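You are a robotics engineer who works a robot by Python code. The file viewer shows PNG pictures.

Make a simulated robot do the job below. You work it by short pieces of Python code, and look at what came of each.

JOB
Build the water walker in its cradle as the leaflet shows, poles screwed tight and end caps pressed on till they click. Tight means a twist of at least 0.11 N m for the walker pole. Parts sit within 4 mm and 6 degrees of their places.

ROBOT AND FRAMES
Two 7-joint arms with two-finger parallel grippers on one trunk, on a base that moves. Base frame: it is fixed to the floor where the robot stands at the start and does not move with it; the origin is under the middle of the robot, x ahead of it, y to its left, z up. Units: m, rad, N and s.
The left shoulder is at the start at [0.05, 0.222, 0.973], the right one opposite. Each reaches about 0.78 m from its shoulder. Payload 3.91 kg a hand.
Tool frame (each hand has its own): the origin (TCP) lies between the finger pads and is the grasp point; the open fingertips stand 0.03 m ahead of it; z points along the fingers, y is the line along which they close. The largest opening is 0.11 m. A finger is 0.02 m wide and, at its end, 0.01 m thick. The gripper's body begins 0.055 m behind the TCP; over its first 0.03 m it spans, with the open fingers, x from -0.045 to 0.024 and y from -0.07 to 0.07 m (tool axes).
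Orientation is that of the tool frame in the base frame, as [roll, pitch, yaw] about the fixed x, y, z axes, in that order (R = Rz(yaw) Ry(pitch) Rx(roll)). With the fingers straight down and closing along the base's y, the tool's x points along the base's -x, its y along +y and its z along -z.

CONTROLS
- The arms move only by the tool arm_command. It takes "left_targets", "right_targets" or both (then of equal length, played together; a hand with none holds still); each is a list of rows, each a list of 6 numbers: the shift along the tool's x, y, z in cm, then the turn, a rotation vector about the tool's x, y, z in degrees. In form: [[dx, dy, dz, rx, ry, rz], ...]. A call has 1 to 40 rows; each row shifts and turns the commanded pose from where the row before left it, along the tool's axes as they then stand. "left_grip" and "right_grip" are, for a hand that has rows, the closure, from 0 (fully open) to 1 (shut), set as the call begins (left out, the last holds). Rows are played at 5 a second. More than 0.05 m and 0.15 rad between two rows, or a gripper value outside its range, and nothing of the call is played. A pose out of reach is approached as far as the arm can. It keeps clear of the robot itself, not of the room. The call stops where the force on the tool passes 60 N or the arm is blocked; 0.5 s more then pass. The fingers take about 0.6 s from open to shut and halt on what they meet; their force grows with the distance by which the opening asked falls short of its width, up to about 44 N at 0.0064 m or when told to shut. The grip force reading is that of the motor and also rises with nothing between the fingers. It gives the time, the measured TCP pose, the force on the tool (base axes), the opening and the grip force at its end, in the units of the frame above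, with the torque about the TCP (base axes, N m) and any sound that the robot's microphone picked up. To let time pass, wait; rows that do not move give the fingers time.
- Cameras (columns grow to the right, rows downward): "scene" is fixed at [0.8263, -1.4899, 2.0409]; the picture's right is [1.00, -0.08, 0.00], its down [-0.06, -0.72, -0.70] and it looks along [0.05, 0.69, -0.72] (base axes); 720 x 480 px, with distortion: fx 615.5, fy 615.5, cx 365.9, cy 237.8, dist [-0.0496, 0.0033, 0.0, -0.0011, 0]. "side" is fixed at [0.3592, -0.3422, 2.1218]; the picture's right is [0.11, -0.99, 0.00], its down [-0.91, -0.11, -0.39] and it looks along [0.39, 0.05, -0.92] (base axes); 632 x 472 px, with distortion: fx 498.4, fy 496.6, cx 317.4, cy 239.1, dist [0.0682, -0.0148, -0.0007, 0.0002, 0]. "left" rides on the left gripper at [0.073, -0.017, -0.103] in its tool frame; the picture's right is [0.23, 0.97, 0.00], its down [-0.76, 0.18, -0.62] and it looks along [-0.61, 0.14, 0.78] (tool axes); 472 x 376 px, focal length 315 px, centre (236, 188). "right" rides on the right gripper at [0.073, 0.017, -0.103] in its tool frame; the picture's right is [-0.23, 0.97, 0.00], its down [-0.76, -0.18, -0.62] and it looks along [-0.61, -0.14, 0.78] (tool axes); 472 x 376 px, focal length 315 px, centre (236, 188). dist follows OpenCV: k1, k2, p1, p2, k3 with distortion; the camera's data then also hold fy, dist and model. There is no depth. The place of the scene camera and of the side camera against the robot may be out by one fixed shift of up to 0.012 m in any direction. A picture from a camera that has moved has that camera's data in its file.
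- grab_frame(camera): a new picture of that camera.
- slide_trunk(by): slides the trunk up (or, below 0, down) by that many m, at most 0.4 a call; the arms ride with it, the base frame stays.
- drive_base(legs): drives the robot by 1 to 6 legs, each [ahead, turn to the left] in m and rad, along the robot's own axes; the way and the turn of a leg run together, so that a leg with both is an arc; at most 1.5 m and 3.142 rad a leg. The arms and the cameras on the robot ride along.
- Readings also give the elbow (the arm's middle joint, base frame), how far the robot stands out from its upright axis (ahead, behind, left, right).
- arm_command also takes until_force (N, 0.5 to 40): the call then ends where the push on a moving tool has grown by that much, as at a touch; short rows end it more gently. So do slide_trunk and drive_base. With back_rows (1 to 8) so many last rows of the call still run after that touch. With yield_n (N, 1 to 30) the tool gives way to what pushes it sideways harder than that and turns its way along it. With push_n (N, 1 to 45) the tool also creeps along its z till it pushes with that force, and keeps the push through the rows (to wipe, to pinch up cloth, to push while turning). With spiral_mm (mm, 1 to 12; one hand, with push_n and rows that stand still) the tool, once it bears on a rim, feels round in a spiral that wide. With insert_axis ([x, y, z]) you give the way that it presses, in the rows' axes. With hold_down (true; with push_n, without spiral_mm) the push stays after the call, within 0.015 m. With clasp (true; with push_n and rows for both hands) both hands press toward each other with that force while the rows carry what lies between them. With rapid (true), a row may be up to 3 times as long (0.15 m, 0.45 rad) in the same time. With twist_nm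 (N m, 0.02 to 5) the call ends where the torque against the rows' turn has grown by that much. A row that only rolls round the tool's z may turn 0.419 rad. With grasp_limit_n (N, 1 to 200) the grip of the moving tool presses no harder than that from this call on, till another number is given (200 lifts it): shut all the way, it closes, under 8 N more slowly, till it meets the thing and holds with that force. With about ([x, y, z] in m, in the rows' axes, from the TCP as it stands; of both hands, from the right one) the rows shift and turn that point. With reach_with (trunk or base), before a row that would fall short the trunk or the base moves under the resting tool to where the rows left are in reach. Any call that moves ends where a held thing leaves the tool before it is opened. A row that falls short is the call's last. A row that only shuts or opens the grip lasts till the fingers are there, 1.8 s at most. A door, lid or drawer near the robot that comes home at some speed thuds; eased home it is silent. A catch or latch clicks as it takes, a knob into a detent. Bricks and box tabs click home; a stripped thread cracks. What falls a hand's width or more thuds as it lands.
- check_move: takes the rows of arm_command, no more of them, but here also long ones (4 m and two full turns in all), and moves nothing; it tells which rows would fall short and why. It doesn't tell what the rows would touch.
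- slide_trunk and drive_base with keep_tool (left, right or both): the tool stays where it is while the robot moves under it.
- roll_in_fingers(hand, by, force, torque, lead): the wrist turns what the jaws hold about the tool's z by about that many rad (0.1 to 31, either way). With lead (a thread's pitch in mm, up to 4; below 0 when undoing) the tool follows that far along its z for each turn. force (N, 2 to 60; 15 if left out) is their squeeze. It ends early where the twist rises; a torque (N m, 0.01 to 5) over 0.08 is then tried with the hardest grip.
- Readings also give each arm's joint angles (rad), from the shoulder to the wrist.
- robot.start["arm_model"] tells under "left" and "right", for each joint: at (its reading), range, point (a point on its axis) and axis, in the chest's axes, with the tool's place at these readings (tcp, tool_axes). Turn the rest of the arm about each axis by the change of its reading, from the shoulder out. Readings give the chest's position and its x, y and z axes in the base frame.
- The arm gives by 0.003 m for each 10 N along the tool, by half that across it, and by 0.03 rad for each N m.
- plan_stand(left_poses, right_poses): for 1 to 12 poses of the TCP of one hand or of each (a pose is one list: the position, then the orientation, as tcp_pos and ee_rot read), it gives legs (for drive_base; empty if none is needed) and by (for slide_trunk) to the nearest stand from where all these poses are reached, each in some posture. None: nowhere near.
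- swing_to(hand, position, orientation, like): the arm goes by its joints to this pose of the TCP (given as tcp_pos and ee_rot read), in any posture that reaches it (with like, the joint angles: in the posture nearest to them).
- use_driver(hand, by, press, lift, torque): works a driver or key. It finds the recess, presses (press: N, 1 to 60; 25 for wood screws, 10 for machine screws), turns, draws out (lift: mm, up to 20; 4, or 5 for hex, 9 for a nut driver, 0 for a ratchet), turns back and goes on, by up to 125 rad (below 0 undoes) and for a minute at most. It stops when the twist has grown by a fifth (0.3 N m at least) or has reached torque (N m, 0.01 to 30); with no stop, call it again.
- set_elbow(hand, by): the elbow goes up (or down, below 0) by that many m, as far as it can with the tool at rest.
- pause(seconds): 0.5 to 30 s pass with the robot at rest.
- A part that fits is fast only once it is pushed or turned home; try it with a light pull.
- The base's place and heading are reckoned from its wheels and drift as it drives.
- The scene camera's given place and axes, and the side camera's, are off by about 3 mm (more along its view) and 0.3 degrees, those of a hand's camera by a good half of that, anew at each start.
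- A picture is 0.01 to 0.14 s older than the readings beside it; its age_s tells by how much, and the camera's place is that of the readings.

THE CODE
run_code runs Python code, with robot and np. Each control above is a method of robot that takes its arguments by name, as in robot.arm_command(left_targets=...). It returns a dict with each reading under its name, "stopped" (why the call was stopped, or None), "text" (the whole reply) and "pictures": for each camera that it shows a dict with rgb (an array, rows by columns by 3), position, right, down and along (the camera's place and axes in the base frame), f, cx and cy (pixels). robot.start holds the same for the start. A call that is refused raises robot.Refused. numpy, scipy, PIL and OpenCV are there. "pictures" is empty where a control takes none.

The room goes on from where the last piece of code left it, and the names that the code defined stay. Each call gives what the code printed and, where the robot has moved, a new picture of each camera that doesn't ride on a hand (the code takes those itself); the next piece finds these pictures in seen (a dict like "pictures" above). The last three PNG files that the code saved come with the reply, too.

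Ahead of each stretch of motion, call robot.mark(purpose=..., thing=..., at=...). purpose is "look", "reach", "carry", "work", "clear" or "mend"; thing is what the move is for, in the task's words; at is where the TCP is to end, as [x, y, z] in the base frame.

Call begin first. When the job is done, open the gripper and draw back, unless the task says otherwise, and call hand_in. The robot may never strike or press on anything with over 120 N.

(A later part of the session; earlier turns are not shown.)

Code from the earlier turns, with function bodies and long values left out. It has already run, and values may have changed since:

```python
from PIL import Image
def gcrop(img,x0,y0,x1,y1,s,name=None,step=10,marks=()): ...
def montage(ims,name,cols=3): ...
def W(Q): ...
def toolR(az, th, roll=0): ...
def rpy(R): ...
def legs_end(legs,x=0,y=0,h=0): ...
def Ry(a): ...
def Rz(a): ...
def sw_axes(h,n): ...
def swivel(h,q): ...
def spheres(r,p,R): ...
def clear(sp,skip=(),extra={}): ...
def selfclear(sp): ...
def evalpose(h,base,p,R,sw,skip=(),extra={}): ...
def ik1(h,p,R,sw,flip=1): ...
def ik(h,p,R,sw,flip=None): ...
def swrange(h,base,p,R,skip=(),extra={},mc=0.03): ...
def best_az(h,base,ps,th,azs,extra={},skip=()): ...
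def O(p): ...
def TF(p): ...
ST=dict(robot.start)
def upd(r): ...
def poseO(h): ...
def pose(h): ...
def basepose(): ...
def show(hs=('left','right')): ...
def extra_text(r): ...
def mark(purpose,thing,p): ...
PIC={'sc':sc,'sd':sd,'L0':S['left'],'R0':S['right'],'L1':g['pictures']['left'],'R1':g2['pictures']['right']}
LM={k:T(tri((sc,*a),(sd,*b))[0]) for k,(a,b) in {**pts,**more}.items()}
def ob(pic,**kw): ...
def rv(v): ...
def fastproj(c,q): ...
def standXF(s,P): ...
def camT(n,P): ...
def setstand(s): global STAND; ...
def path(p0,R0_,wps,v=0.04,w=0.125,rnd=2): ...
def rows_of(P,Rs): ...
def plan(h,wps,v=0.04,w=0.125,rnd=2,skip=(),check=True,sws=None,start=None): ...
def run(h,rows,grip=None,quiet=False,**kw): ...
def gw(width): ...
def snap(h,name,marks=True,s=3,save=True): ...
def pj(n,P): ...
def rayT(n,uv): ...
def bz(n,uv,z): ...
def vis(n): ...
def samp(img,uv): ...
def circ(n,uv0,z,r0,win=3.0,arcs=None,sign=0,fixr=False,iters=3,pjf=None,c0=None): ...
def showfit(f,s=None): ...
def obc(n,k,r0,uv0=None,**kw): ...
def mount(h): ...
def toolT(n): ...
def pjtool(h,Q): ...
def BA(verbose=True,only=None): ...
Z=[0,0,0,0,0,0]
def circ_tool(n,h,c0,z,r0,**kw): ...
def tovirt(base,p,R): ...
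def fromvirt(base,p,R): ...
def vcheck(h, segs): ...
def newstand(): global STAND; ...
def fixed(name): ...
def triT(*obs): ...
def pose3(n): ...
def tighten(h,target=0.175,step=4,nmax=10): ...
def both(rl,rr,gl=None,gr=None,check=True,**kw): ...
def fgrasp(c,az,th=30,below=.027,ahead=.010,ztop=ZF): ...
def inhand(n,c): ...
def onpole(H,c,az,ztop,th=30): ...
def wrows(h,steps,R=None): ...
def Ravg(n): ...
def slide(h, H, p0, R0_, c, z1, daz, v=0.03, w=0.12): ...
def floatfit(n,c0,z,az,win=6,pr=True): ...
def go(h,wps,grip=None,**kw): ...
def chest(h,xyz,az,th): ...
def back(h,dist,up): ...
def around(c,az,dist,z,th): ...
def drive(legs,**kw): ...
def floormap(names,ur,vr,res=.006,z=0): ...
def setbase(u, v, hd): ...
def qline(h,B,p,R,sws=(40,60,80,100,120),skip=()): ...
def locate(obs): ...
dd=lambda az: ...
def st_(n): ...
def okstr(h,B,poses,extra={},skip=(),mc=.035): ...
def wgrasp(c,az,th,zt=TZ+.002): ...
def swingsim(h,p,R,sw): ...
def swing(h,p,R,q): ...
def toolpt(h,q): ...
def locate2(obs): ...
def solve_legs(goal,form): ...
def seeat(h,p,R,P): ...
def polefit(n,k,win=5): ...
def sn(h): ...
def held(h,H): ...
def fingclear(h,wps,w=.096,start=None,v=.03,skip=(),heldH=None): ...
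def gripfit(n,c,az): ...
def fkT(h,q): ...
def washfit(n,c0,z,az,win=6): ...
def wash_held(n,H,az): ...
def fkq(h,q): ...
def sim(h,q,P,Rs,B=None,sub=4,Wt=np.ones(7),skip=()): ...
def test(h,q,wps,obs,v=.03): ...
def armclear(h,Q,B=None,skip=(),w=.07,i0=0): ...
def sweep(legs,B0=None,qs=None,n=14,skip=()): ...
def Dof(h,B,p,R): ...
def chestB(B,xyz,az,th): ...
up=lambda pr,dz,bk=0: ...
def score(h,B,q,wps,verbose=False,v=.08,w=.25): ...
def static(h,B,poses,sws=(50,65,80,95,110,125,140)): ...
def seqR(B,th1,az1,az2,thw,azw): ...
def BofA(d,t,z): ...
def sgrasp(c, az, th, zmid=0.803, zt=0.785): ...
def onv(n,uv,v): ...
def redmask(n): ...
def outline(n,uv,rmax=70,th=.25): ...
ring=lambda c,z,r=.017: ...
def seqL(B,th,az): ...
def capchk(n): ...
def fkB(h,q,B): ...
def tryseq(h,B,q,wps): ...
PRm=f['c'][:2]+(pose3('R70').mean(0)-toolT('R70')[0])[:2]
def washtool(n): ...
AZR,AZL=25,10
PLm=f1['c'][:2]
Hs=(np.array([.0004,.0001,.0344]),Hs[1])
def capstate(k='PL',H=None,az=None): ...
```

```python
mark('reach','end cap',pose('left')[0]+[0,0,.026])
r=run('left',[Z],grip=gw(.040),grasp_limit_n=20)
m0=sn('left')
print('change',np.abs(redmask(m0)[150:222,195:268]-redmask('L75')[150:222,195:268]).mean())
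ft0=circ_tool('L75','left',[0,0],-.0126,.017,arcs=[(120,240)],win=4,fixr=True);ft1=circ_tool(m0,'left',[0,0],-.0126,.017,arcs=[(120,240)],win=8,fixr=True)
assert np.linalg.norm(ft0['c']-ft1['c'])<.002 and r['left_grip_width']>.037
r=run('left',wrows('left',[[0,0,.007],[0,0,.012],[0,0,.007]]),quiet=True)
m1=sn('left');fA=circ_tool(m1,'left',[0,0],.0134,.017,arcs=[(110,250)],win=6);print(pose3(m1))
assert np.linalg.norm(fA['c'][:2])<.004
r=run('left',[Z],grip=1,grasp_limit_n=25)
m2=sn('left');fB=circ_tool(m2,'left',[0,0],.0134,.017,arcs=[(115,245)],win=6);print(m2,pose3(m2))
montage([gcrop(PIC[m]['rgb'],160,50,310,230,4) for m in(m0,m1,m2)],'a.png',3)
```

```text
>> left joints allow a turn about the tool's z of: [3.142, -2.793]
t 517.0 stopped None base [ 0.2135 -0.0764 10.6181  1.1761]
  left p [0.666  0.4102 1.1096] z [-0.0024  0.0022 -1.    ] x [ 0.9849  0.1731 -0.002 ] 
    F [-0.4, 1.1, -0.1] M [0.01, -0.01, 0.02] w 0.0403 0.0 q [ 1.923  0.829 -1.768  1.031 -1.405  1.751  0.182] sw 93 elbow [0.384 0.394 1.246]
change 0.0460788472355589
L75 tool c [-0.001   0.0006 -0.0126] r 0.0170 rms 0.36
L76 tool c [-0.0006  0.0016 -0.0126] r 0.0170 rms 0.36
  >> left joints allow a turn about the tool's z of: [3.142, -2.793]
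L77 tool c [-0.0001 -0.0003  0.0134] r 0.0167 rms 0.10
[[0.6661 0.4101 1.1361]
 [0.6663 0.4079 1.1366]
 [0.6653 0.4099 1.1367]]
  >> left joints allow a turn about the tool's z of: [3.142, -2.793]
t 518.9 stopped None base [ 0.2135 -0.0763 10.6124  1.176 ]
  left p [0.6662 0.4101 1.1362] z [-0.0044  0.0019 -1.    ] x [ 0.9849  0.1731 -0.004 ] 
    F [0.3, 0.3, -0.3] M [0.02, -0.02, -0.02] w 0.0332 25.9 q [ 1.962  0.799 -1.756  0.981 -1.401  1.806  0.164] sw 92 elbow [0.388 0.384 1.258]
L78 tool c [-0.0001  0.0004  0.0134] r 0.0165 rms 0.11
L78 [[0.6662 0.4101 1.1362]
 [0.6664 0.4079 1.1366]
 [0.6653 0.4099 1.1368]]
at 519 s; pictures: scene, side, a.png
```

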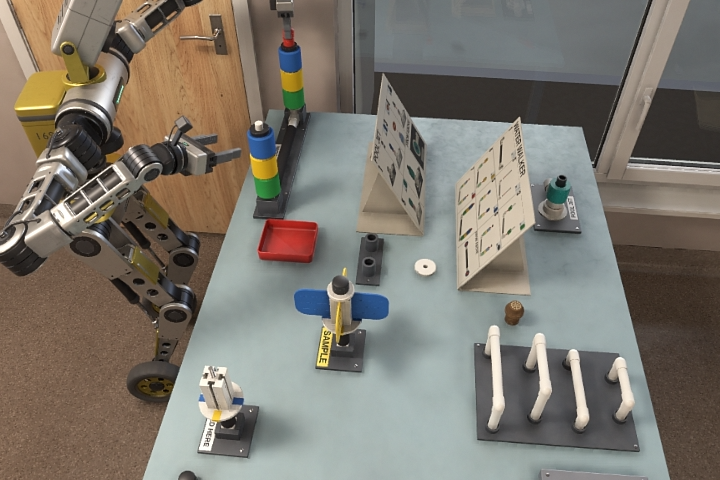

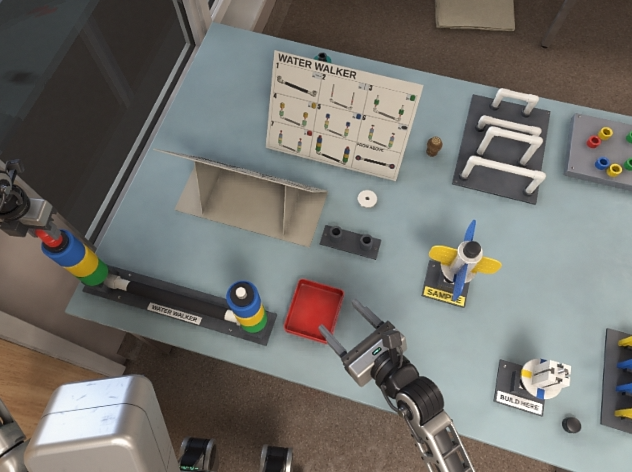

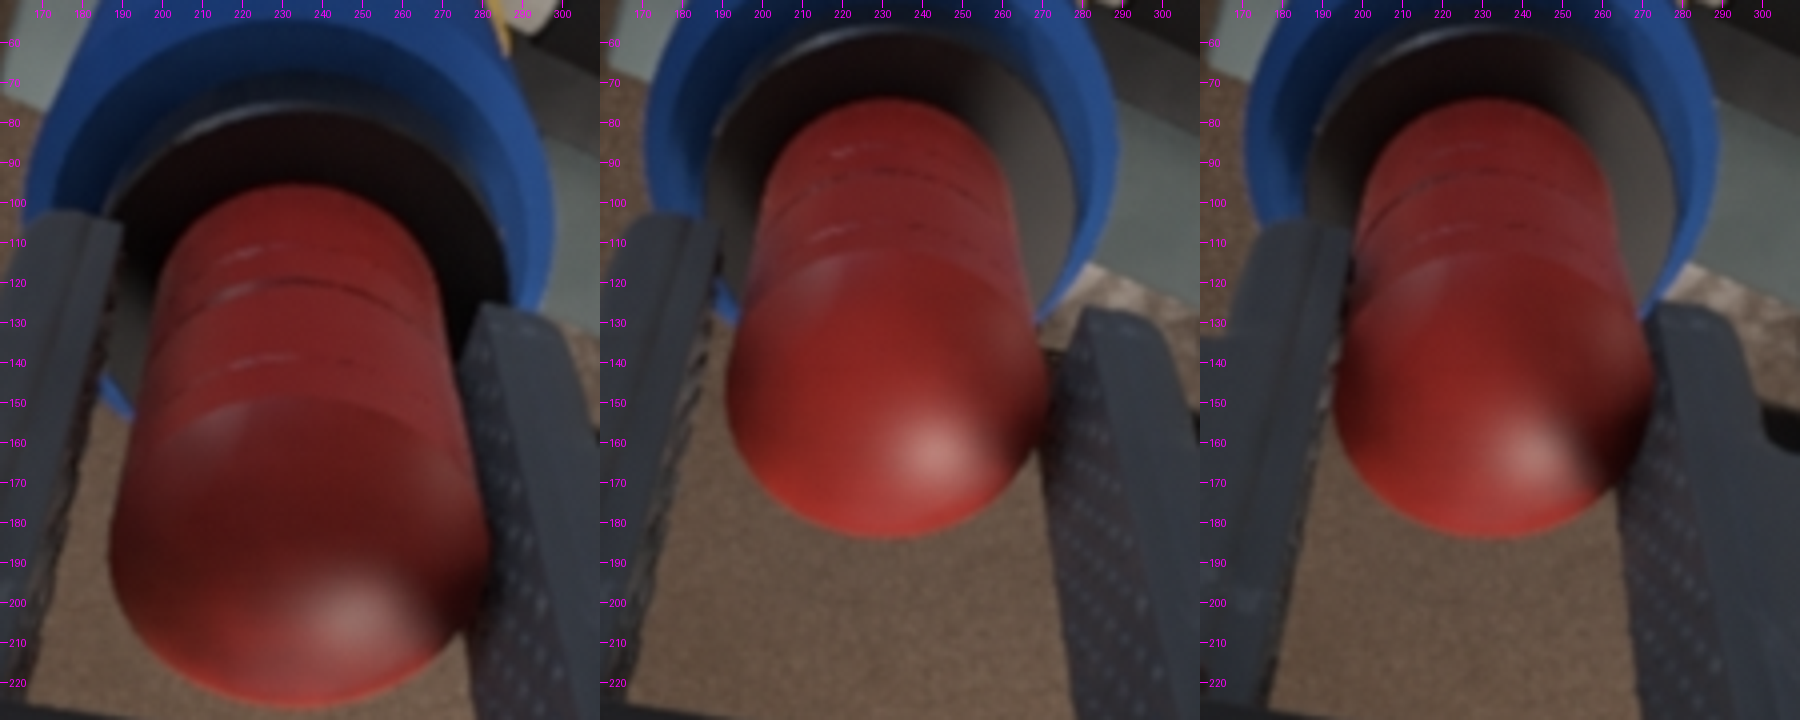

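```python
H2=(np.array([.001,.0001,.036]),np.array([0,0,-1.]));AZP=-25
hP=onpole(H2,PRm-.008*dd(AZP)[:2],AZP,1.143,90)
wps=[up(pose('left'),.04),(hP[0]+[0,.04,.006],hP[1]),hP]
P,Rs=path(*pose('left'),wps+[onpole(H2,PRm,AZP,1.07,90)]);Q,e=sim('left',np.array(ST['left_joint angles']),P,Rs);cl=armclear('left',Q[:-3],w=.034,i0=1);t_=robot.check_move(left_targets=rows_of(P,Rs))['text'];print(e,Q[-1].round(2),cl,t_)
assert 'every row' in t_ and cl[2]>.02
mark('carry','end cap',onpole(H2,PRm,AZP,1.076,90)[0])
r=go('left',wps,check=False)
m=sn('left');f1=circ(m,None,1.0905,.0106,c0=PRm,win=6,sign=-1,arcs=[(AZP+70,AZP+130),(AZP+230,AZP+280)]);print(m,f1['c'],f1['r'],f1['rms'],pose3(m))
fc=circ_tool(m,'left',H2[0][:2],H2[0][2],.017,arcs=[(-50,60)],win=5,fixr=True)
n=sn('right');x,y=pj(n,LM['PR']+[0,0,.03]).astype(int)
sc=fixed('scene');x2,y2=pj('sc',LM['PR']+[0,0,.03]).astype(int)
montage([gcrop(PIC[m]['rgb'],170,30,300,200,5,marks=np.vstack([f1['E'],fc['E']])),gcrop(PIC[n]['rgb'],x-60,max(0,y-60),x+60,y+70,5),gcrop(sc,x2-27,y2-35,x2+27,y2+35,12)],'a.png',3)
```

```text
0.00016243342094557532 [ 1.91  0.07 -1.64  1.28 -1.23  1.63  0.58] ((0.144, 'frame', 1), (0.046, 'PL', 1), 0.04) every row is in reach
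  >> left joints allow a turn about the tool's z of: [3.491, -2.967]
t 522.3 stopped None base [ 0.2135 -0.0763 10.6124  1.176 ]
  left p [ 0.659  -0.0253  1.18  ] z [-0.0052  0.0007 -1.    ] x [ 0.9056 -0.4241 -0.005 ] 
    F [0.3, 0.0, 0.2] M [0.03, -0.02, 0.03] w 0.0331 25.5 q [ 2.026  0.049 -1.576  1.164 -1.152  1.766  0.531] sw 104 elbow [0.488 0.194 1.309]
L79 [ 0.6661 -0.03    1.0905] 0.010840175743521563 0.10870896134800871 [[ 0.659  -0.0253  1.18  ]
 [ 0.6594 -0.0256  1.1795]
 [ 0.6584 -0.0246  1.1804]]
L79 tool c [ 0.0011 -0.0001  0.036 ] r 0.0170 rms 0.12
at 522 s; pictures: scene, side, a.png
```

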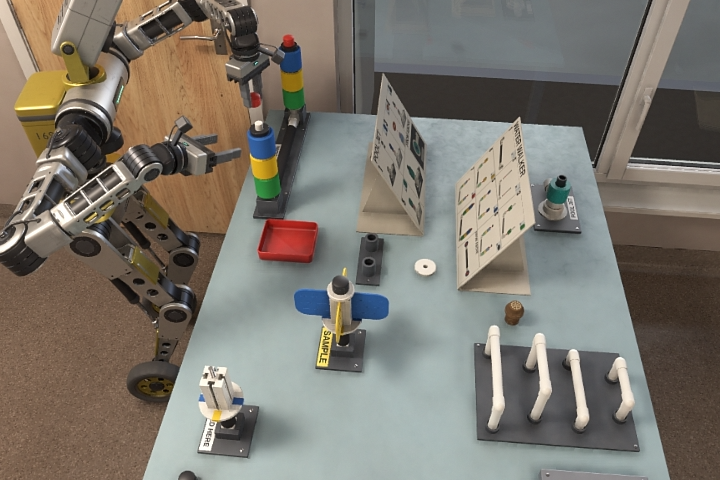

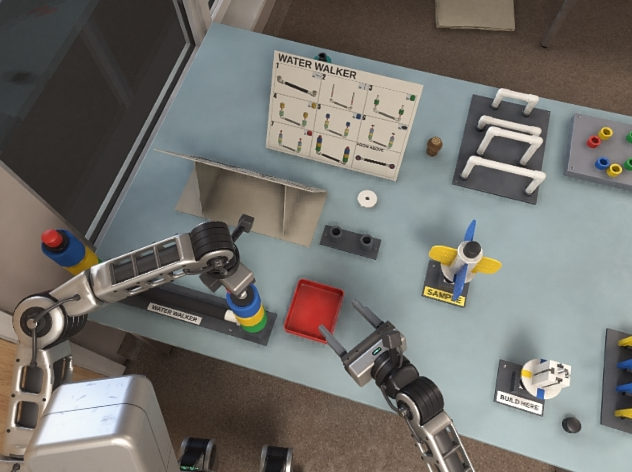

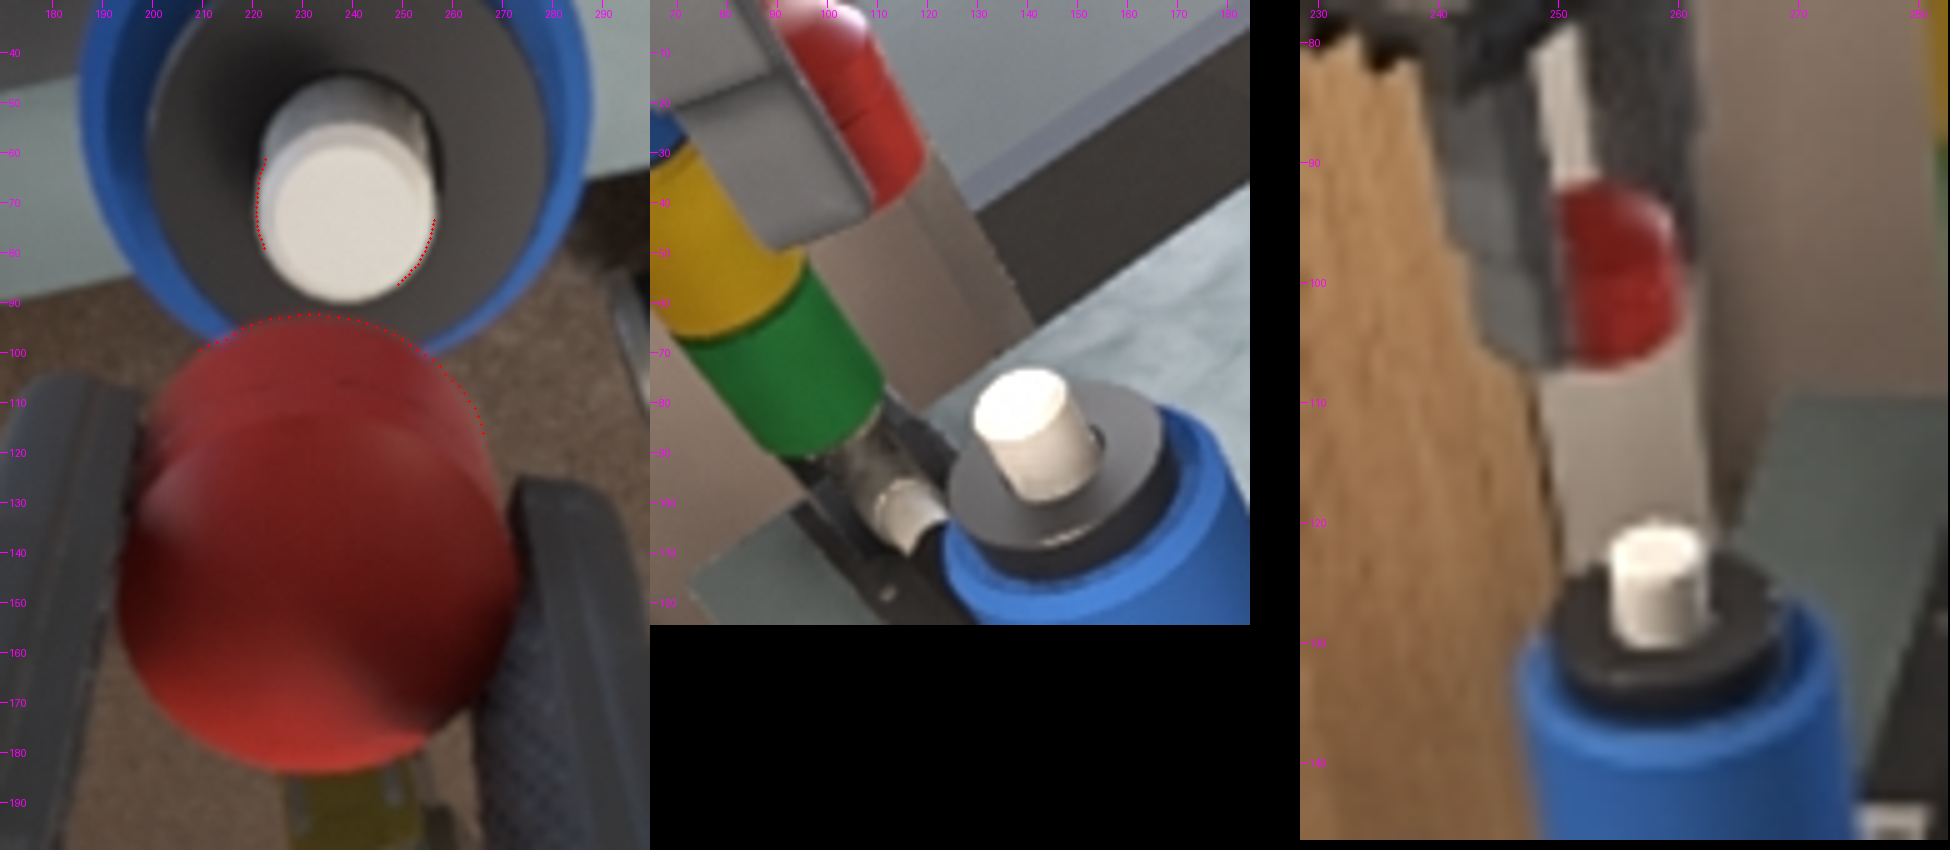

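```python
m='L79';f1=circ(m,None,1.0905,.0106,c0=f1['c'][:2],win=2,sign=-1,arcs=[(AZP+70,AZP+280)]);print(f1['c'],f1['r'],f1['rms'])
ftp=circ_tool(m,'left',[.001,0],.0145,.017,arcs=[(-70,-10)],win=2,fixr=True)
fb0=circ(m,None,1.0715,.0106,c0=f1['c'][:2],win=2,sign=-1,arcs=[(AZP-60,AZP+60)],fixr=True);print('pole foot',fb0['c'],fb0['rms'])
PRl=f1['c'][:2]
rows=plan('left',[onpole(H2,PRl,AZP,1.115,90),onpole(H2,PRl,AZP,1.0985,90)],v=.015,rnd=1,start=toolT(m),check=False)
r=run('left',rows)
m=capstate('PR',H2,AZP);p,R=toolT(m);t=p+R@H2[0]
fb=circ(m,None,1.0715,.0106,c0=PRl,win=3,sign=-1,arcs=[(AZP-40,AZP+35)],fixr=True);d=(fb['c']+f1['c']-fb0['c']-t)[:2];print('pole foot',fb['c'],fb['rms'],'offset',d)
```

```text
[ 0.666  -0.0299  1.0905] 0.010810250130651707 0.09450158398340963
L79 tool c [0.0016 0.     0.0145] r 0.0170 rms 0.09
pole foot [ 0.6658 -0.0303  1.0715] 0.20475969886847006
  >> left joints allow a turn about the tool's z of: [3.491, -2.967]
t 523.7 stopped None base [ 0.2135 -0.0763 10.6124  1.176 ]
  left p [ 0.665  -0.0296  1.1341] z [ 0.0062 -0.008  -0.9999] x [ 0.906  -0.4232  0.009 ] 
    F [0.7, 0.4, -0.3] M [-0.04, -0.01, -0.05] w 0.0331 25.6 q [ 1.953  0.061 -1.614  1.236 -1.204  1.669  0.564] sw 104 elbow [0.49  0.201 1.283]
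L80 cap foot [ 0.6663 -0.0308  1.0991] mean z 1.0985 [-0.0052  0.006   1.    ]
L80 tool c [0.0009 0.0002 0.036 ] r 0.0170 rms 0.10
pole foot [ 0.6663 -0.0307  1.0715] 0.14962473597858983 offset [0.0001 0.0005]
at 524 s; pictures: scene, side, a.png
```

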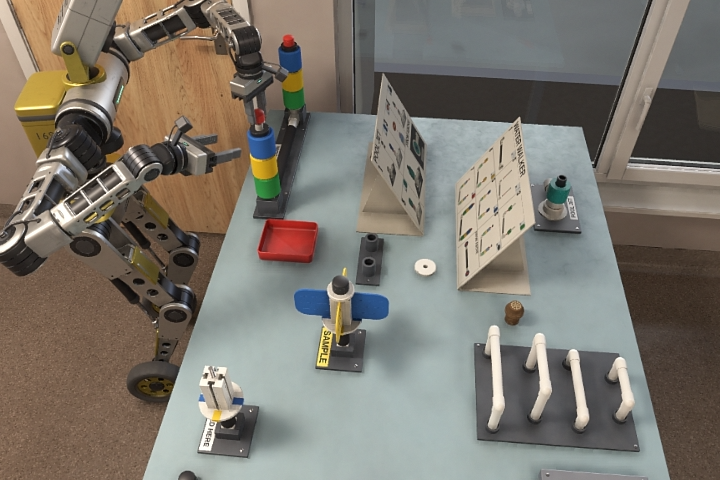

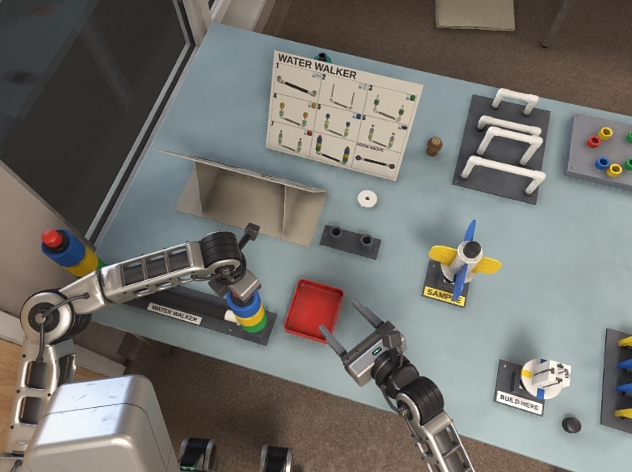

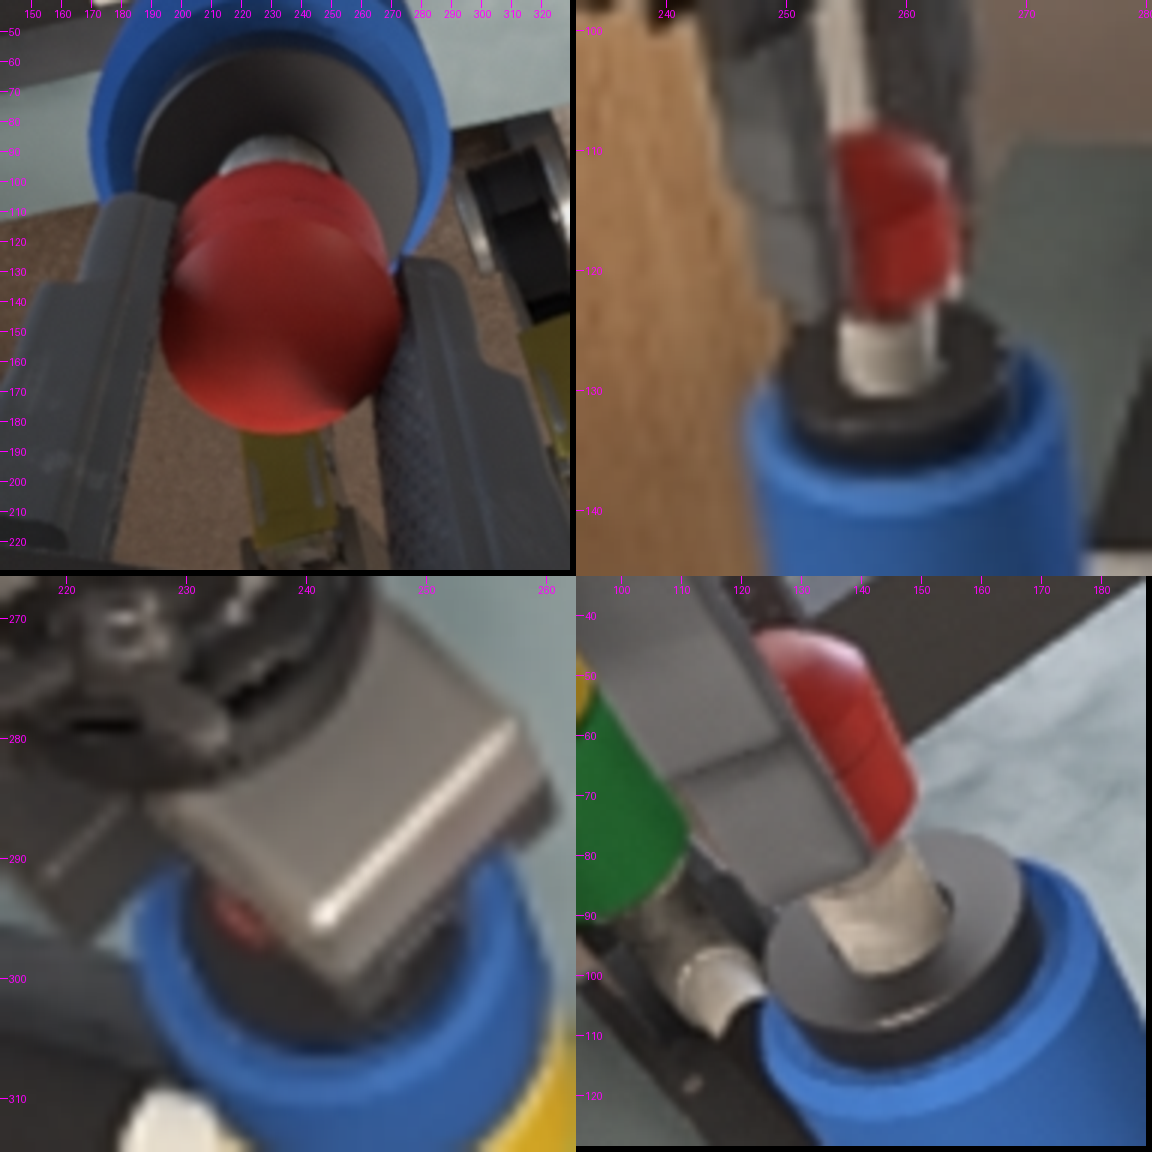

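```python
mark('work','end cap',onpole(H2,PRl,AZP,1.076,90)[0])
r=run('left',wrows('left',[[*d*.8,-.003]]+[[0,0,-.0035]]*3),grip=1,until_force=5,grasp_limit_n=200)
if not r['stopped']:
    r=run('left',wrows('left',[[0,0,-.003]]*3+[[0,0,-.002]]*6),until_force=16)
m=capstate('PR',H2,AZP)
```

```text
>> left joints allow a turn about the tool's z of: [3.491, -2.967]
t 524.9 stopped None base [ 0.2135 -0.0763 10.6124  1.176 ]
  left p [ 0.6649 -0.0288  1.1213] z [ 0.0071 -0.0062 -1.    ] x [ 0.906  -0.4232  0.009 ] 
    F [0.4, 0.1, -0.8] M [-0.04, -0.02, 0.02] w 0.033 43.1 q [ 1.932  0.07  -1.628  1.264 -1.22   1.644  0.574] sw 104 elbow [0.494 0.202 1.282]
  >> left joints allow a turn about the tool's z of: [3.491, -2.793]
  >> heard: snap
  >> stopped in row 9 (left hand): the force on the tool changed by as much as was asked; the commanded pose now lies on the row's line, as far along as the tool got
t 527.3 stopped stopped in row 9 (left hand): the force on the tool changed by as much as was asked; the commanded pose now lies on the row's line, as far along as the tool got base [ 0.2133 -0.0762 10.6124  1.1759]
  left p [ 0.6659 -0.0287  1.1095] z [ 0.0107 -0.0078 -0.9999] x [ 0.9068 -0.4214  0.013 ] 
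    F [-1.0, 0.3, 0.8] M [-0.17, -0.07, 0.0] w 0.033 42.8 q [ 1.915  0.077 -1.635  1.283 -1.236  1.62   0.583] sw 103 elbow [0.497 0.205 1.275]
L81 cap foot [ 0.6664 -0.0306  1.0734] mean z 1.0736 [-0.0086  0.0077  0.9999]
L81 tool c [0.0014 0.0001 0.036 ] r 0.0170 rms 0.06
at 527 s; pictures: scene, side, a.png
```

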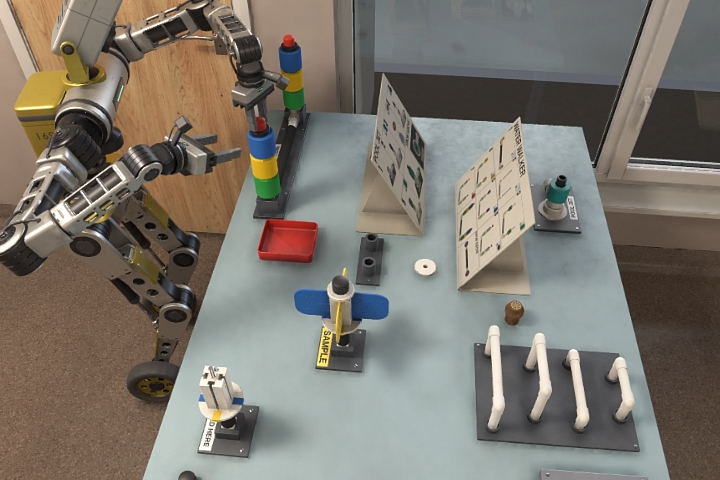

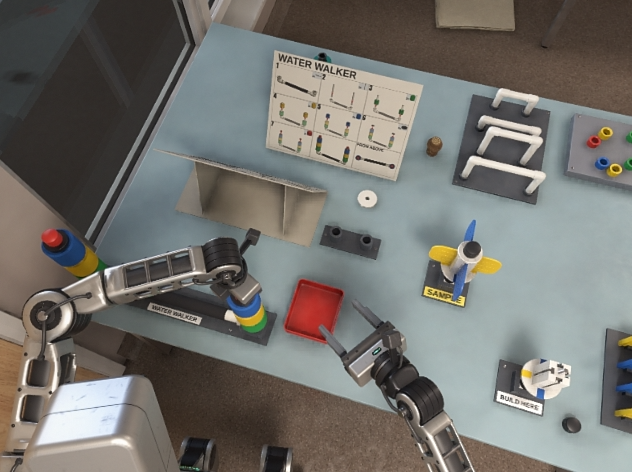

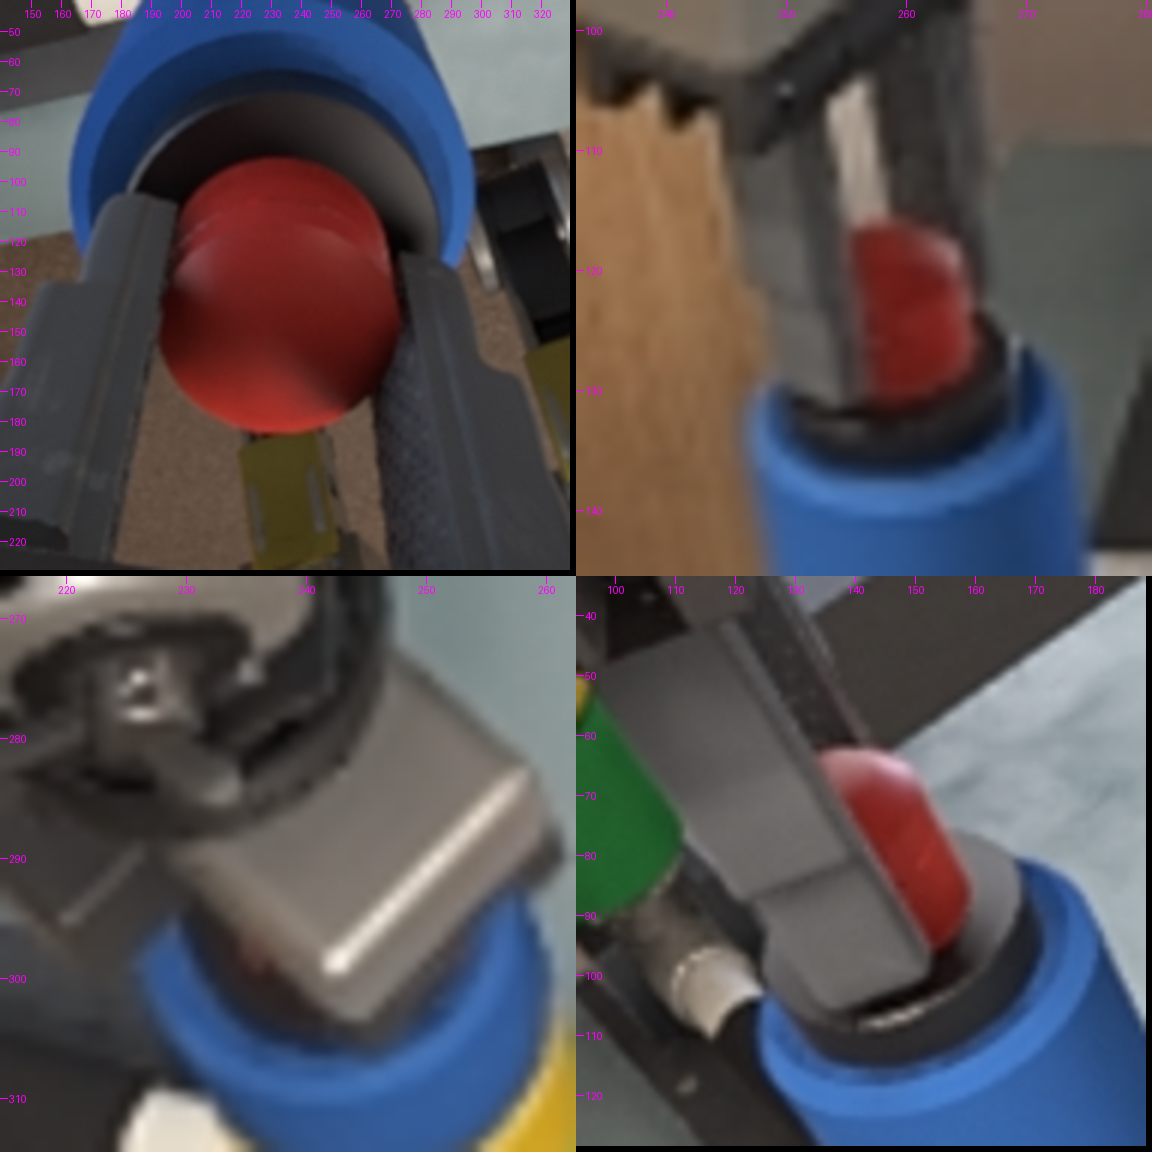

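```python
z0=pose('left')[0][2]
r=run('left',wrows('left',[[0,0,.001]]*5),until_force=5)
dz=pose('left')[0][2]-z0;print('rise',dz)
assert r['stopped'] and dz<.0015
endL=(np.array([.55,.16,1.24]),toolR(-5,65))
wps=[up(pose('left'),.06),endL]
P,Rs=path(*pose('left'),wps);Q,e=sim('left',np.array(ST['left_joint angles']),P,Rs);cl=armclear('left',Q,w=.06,i0=1);print(e,Q[-1].round(2),cl)
assert cl[2]>.02
mark('clear','end cap',endL[0])
r=run('left',[Z],grip=gw(.06),quiet=True)
r=go('left',wps,check=False)
a,b=sn('left'),sn('right')
sc=fixed('scene');sd=fixed('side')
gcrop(sc,200,20,480,300,4,'a.png',step=40);gcrop(PIC[b]['rgb'],0,0,472,280,3,'b.png',step=40)
montage([Image.fromarray(x.astype(np.uint8)) for x in(PIC['sc']['rgb'],sc,PIC['sd']['rgb'],sd)],'c.png',2)
```

```text
>> left joints allow a turn about the tool's z of: [3.491, -2.793]
  >> stopped in row 5 (left hand): the force on the tool changed by as much as was asked; the commanded pose now lies on the row's line, as far along as the tool got
t 529.1 stopped stopped in row 5 (left hand): the force on the tool changed by as much as was asked; the commanded pose now lies on the row's line, as far along as the tool got base [ 0.2136 -0.0763 10.6124  1.176 ]
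  left p [ 0.6643 -0.0284  1.1094] z [ 0.0025 -0.0041 -1.    ] x [ 0.9043 -0.4268  0.004 ] 
    F [0.4, -0.3, -2.5] M [-0.17, -0.03, -0.04] w 0.033 43.6 q [ 1.915  0.072 -1.635  1.274 -1.23   1.63   0.579] sw 104 elbow [0.498 0.204 1.275]
rise -9.999999999998899e-05
0.00017301170567141574 [ 2.25  0.9  -1.47  2.03 -1.25  1.66  0.92] ((0.143, 'wall', 9), (0.03, 'PR', 1), 0.04)
  >> left joints allow a turn about the tool's z of: [3.491, -2.793]
  >> left joints allow a turn about the tool's z of: [4.014, -2.094]
t 532.4 stopped None base [ 0.2138 -0.0757 10.6124  1.1772]
  left p [0.5493 0.1558 1.2398] z [ 0.4267 -0.0306 -0.9039] x [ 0.901  -0.0722  0.4277] 
    F [0.4, 0.5, -0.8] M [-0.01, 0.0, -0.02] w 0.0599 0.1 q [ 2.251  0.888 -1.466  2.035 -1.248  1.663  0.948] sw 92 elbow [0.336 0.394 1.305]
at 532 s; pictures: scene, side, a.png, b.png, c.png
```

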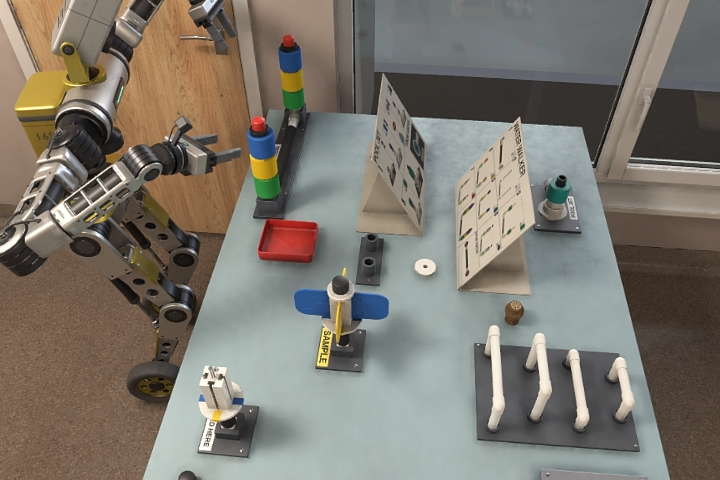

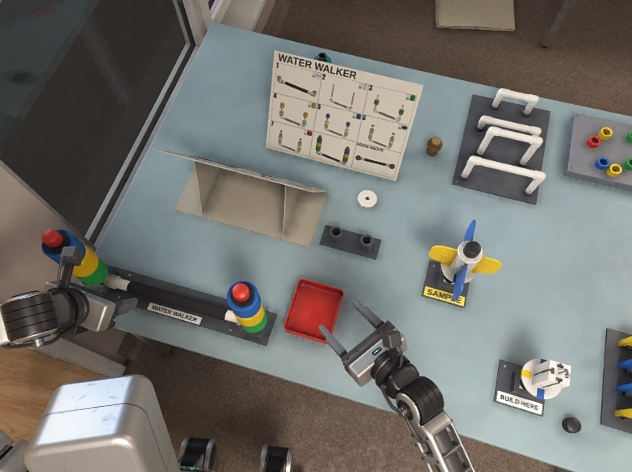

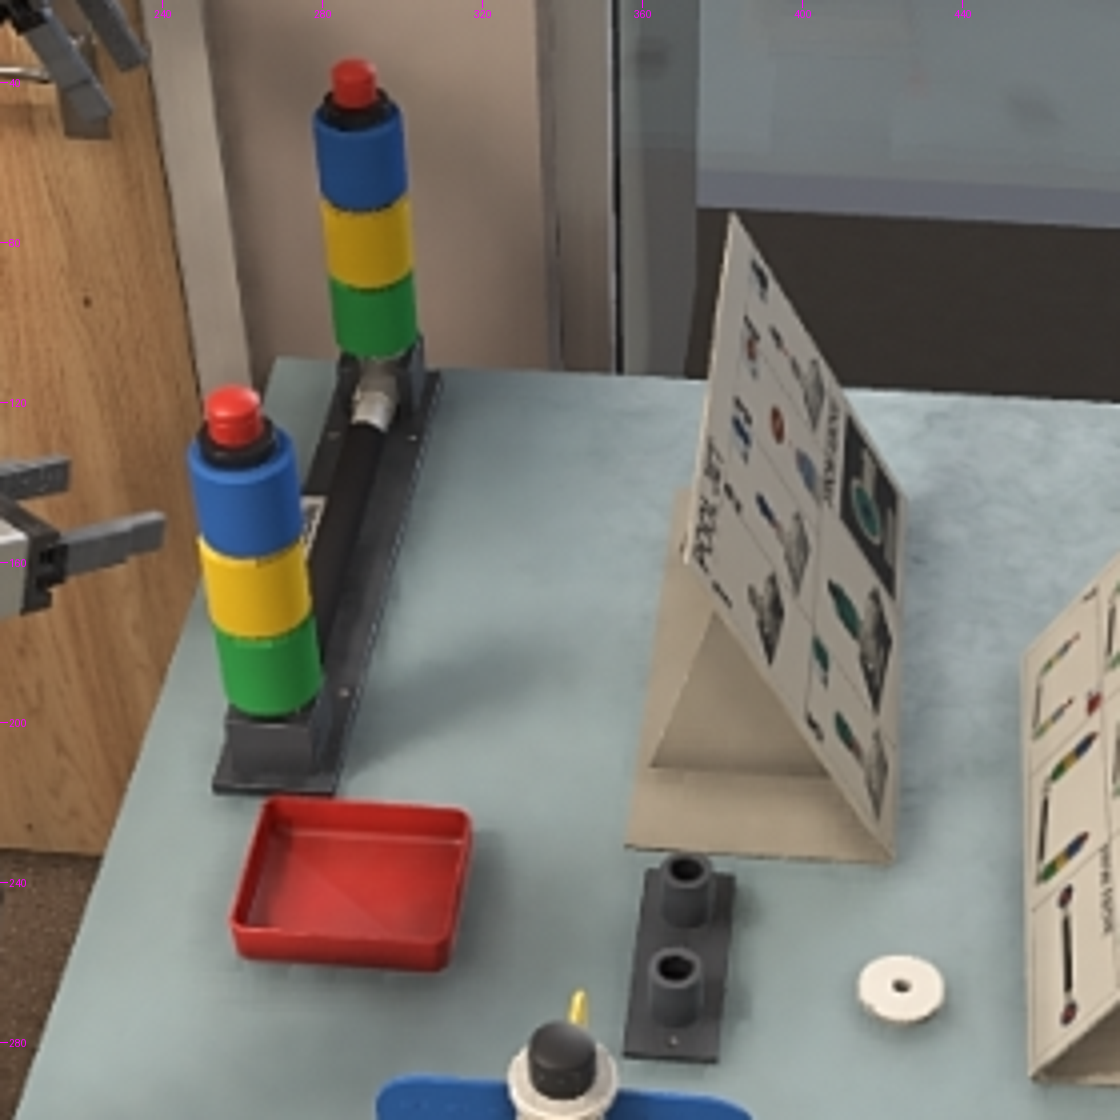

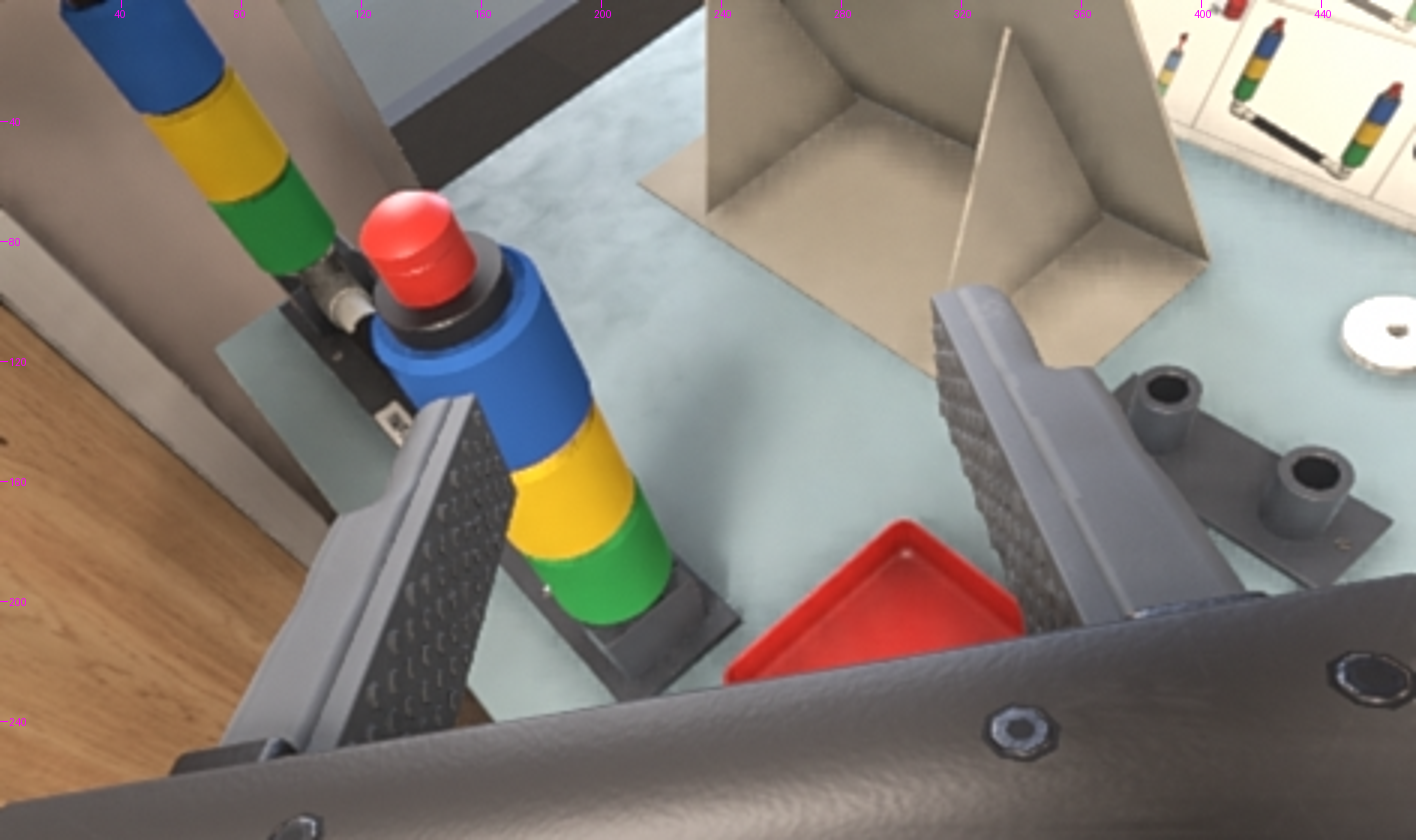

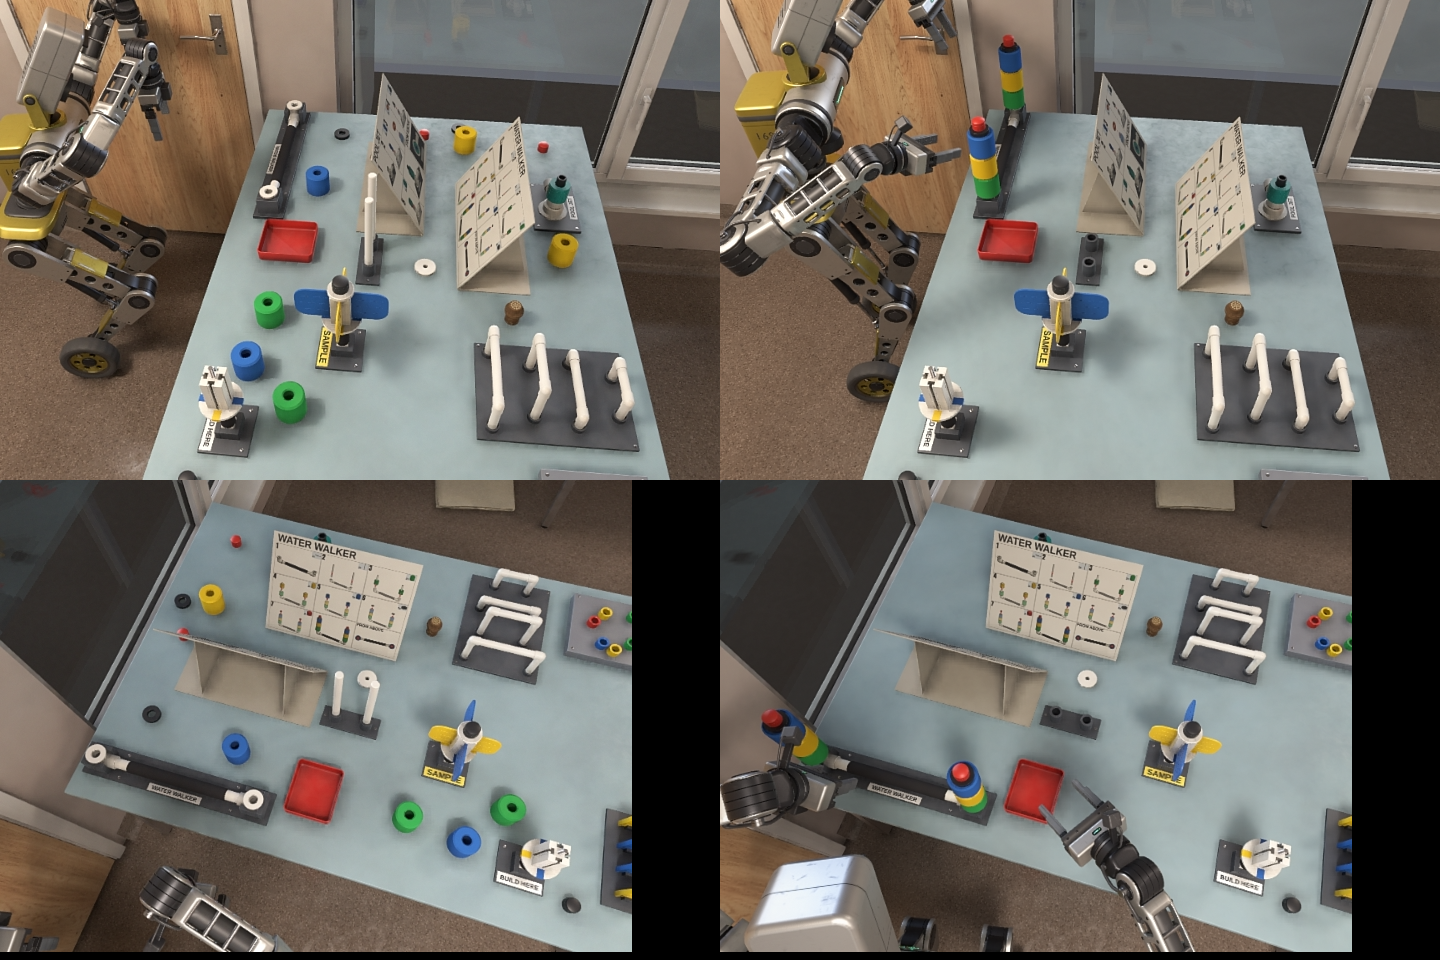

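```python
for m,c,az in(('L71',PLm,AZL),('L79',PRl,AZP)):
    f=circ(m,None,1.058,.035,c0=c,win=4,arcs=[(az+75,az+125),(az+235,az+285)]);print(m,'blue off mm',((f['c'][:2]-c)*1000).round(1),'r %.4f'%f['r'])
f=circ('R70',None,1.0615,.013,c0=LM['PR'][:2],win=2,sign=1,arcs=[(-150,-20)]);print('float bore r %.4f'%f['r'])
for k,u1,u2 in(('PL',[287.7,37.5],[51,237]),('PR',[257.6,120],[240.5,292])): print(k,'cap top',triT(('sc',u1),('sd',u2)).round(4))
show()
```

```text
L71 blue off mm [-0.8  1. ] r 0.0349
L79 blue off mm [0.3 0.8] r 0.0351
float bore r 0.0144
PL cap top [0.666  0.4074 1.0979]
PR cap top [ 0.6665 -0.0312  1.098 ]
t 532.4 stopped None base [ 0.2138 -0.0757 10.6124  1.1772]
  left p [0.5493 0.1558 1.2398] z [ 0.4267 -0.0306 -0.9039] x [ 0.901  -0.0722  0.4277] 
    F [0.4, 0.5, -0.8] M [-0.01, 0.0, -0.02] w 0.0599 0.1 q [ 2.251  0.888 -1.466  2.035 -1.248  1.663  0.948] sw 92 elbow [0.336 0.394 1.305]
  right p [ 0.6362 -0.2675  1.1929] z [ 0.5398  0.7685 -0.3436] x [0.1977 0.2811 0.9391] 
    F [0.2, -0.4, -0.4] M [0.04, 0.02, 0.01] w 0.0702 0.1 q [ 1.894  1.777 -1.517  2.295 -1.04   0.705 -0.332] sw 77 elbow [ 0.32  -0.581  1.165]
at 532 s; pictures: none, as the robot has not moved
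```

Request:
hand_in()

```text
Handed in.
```

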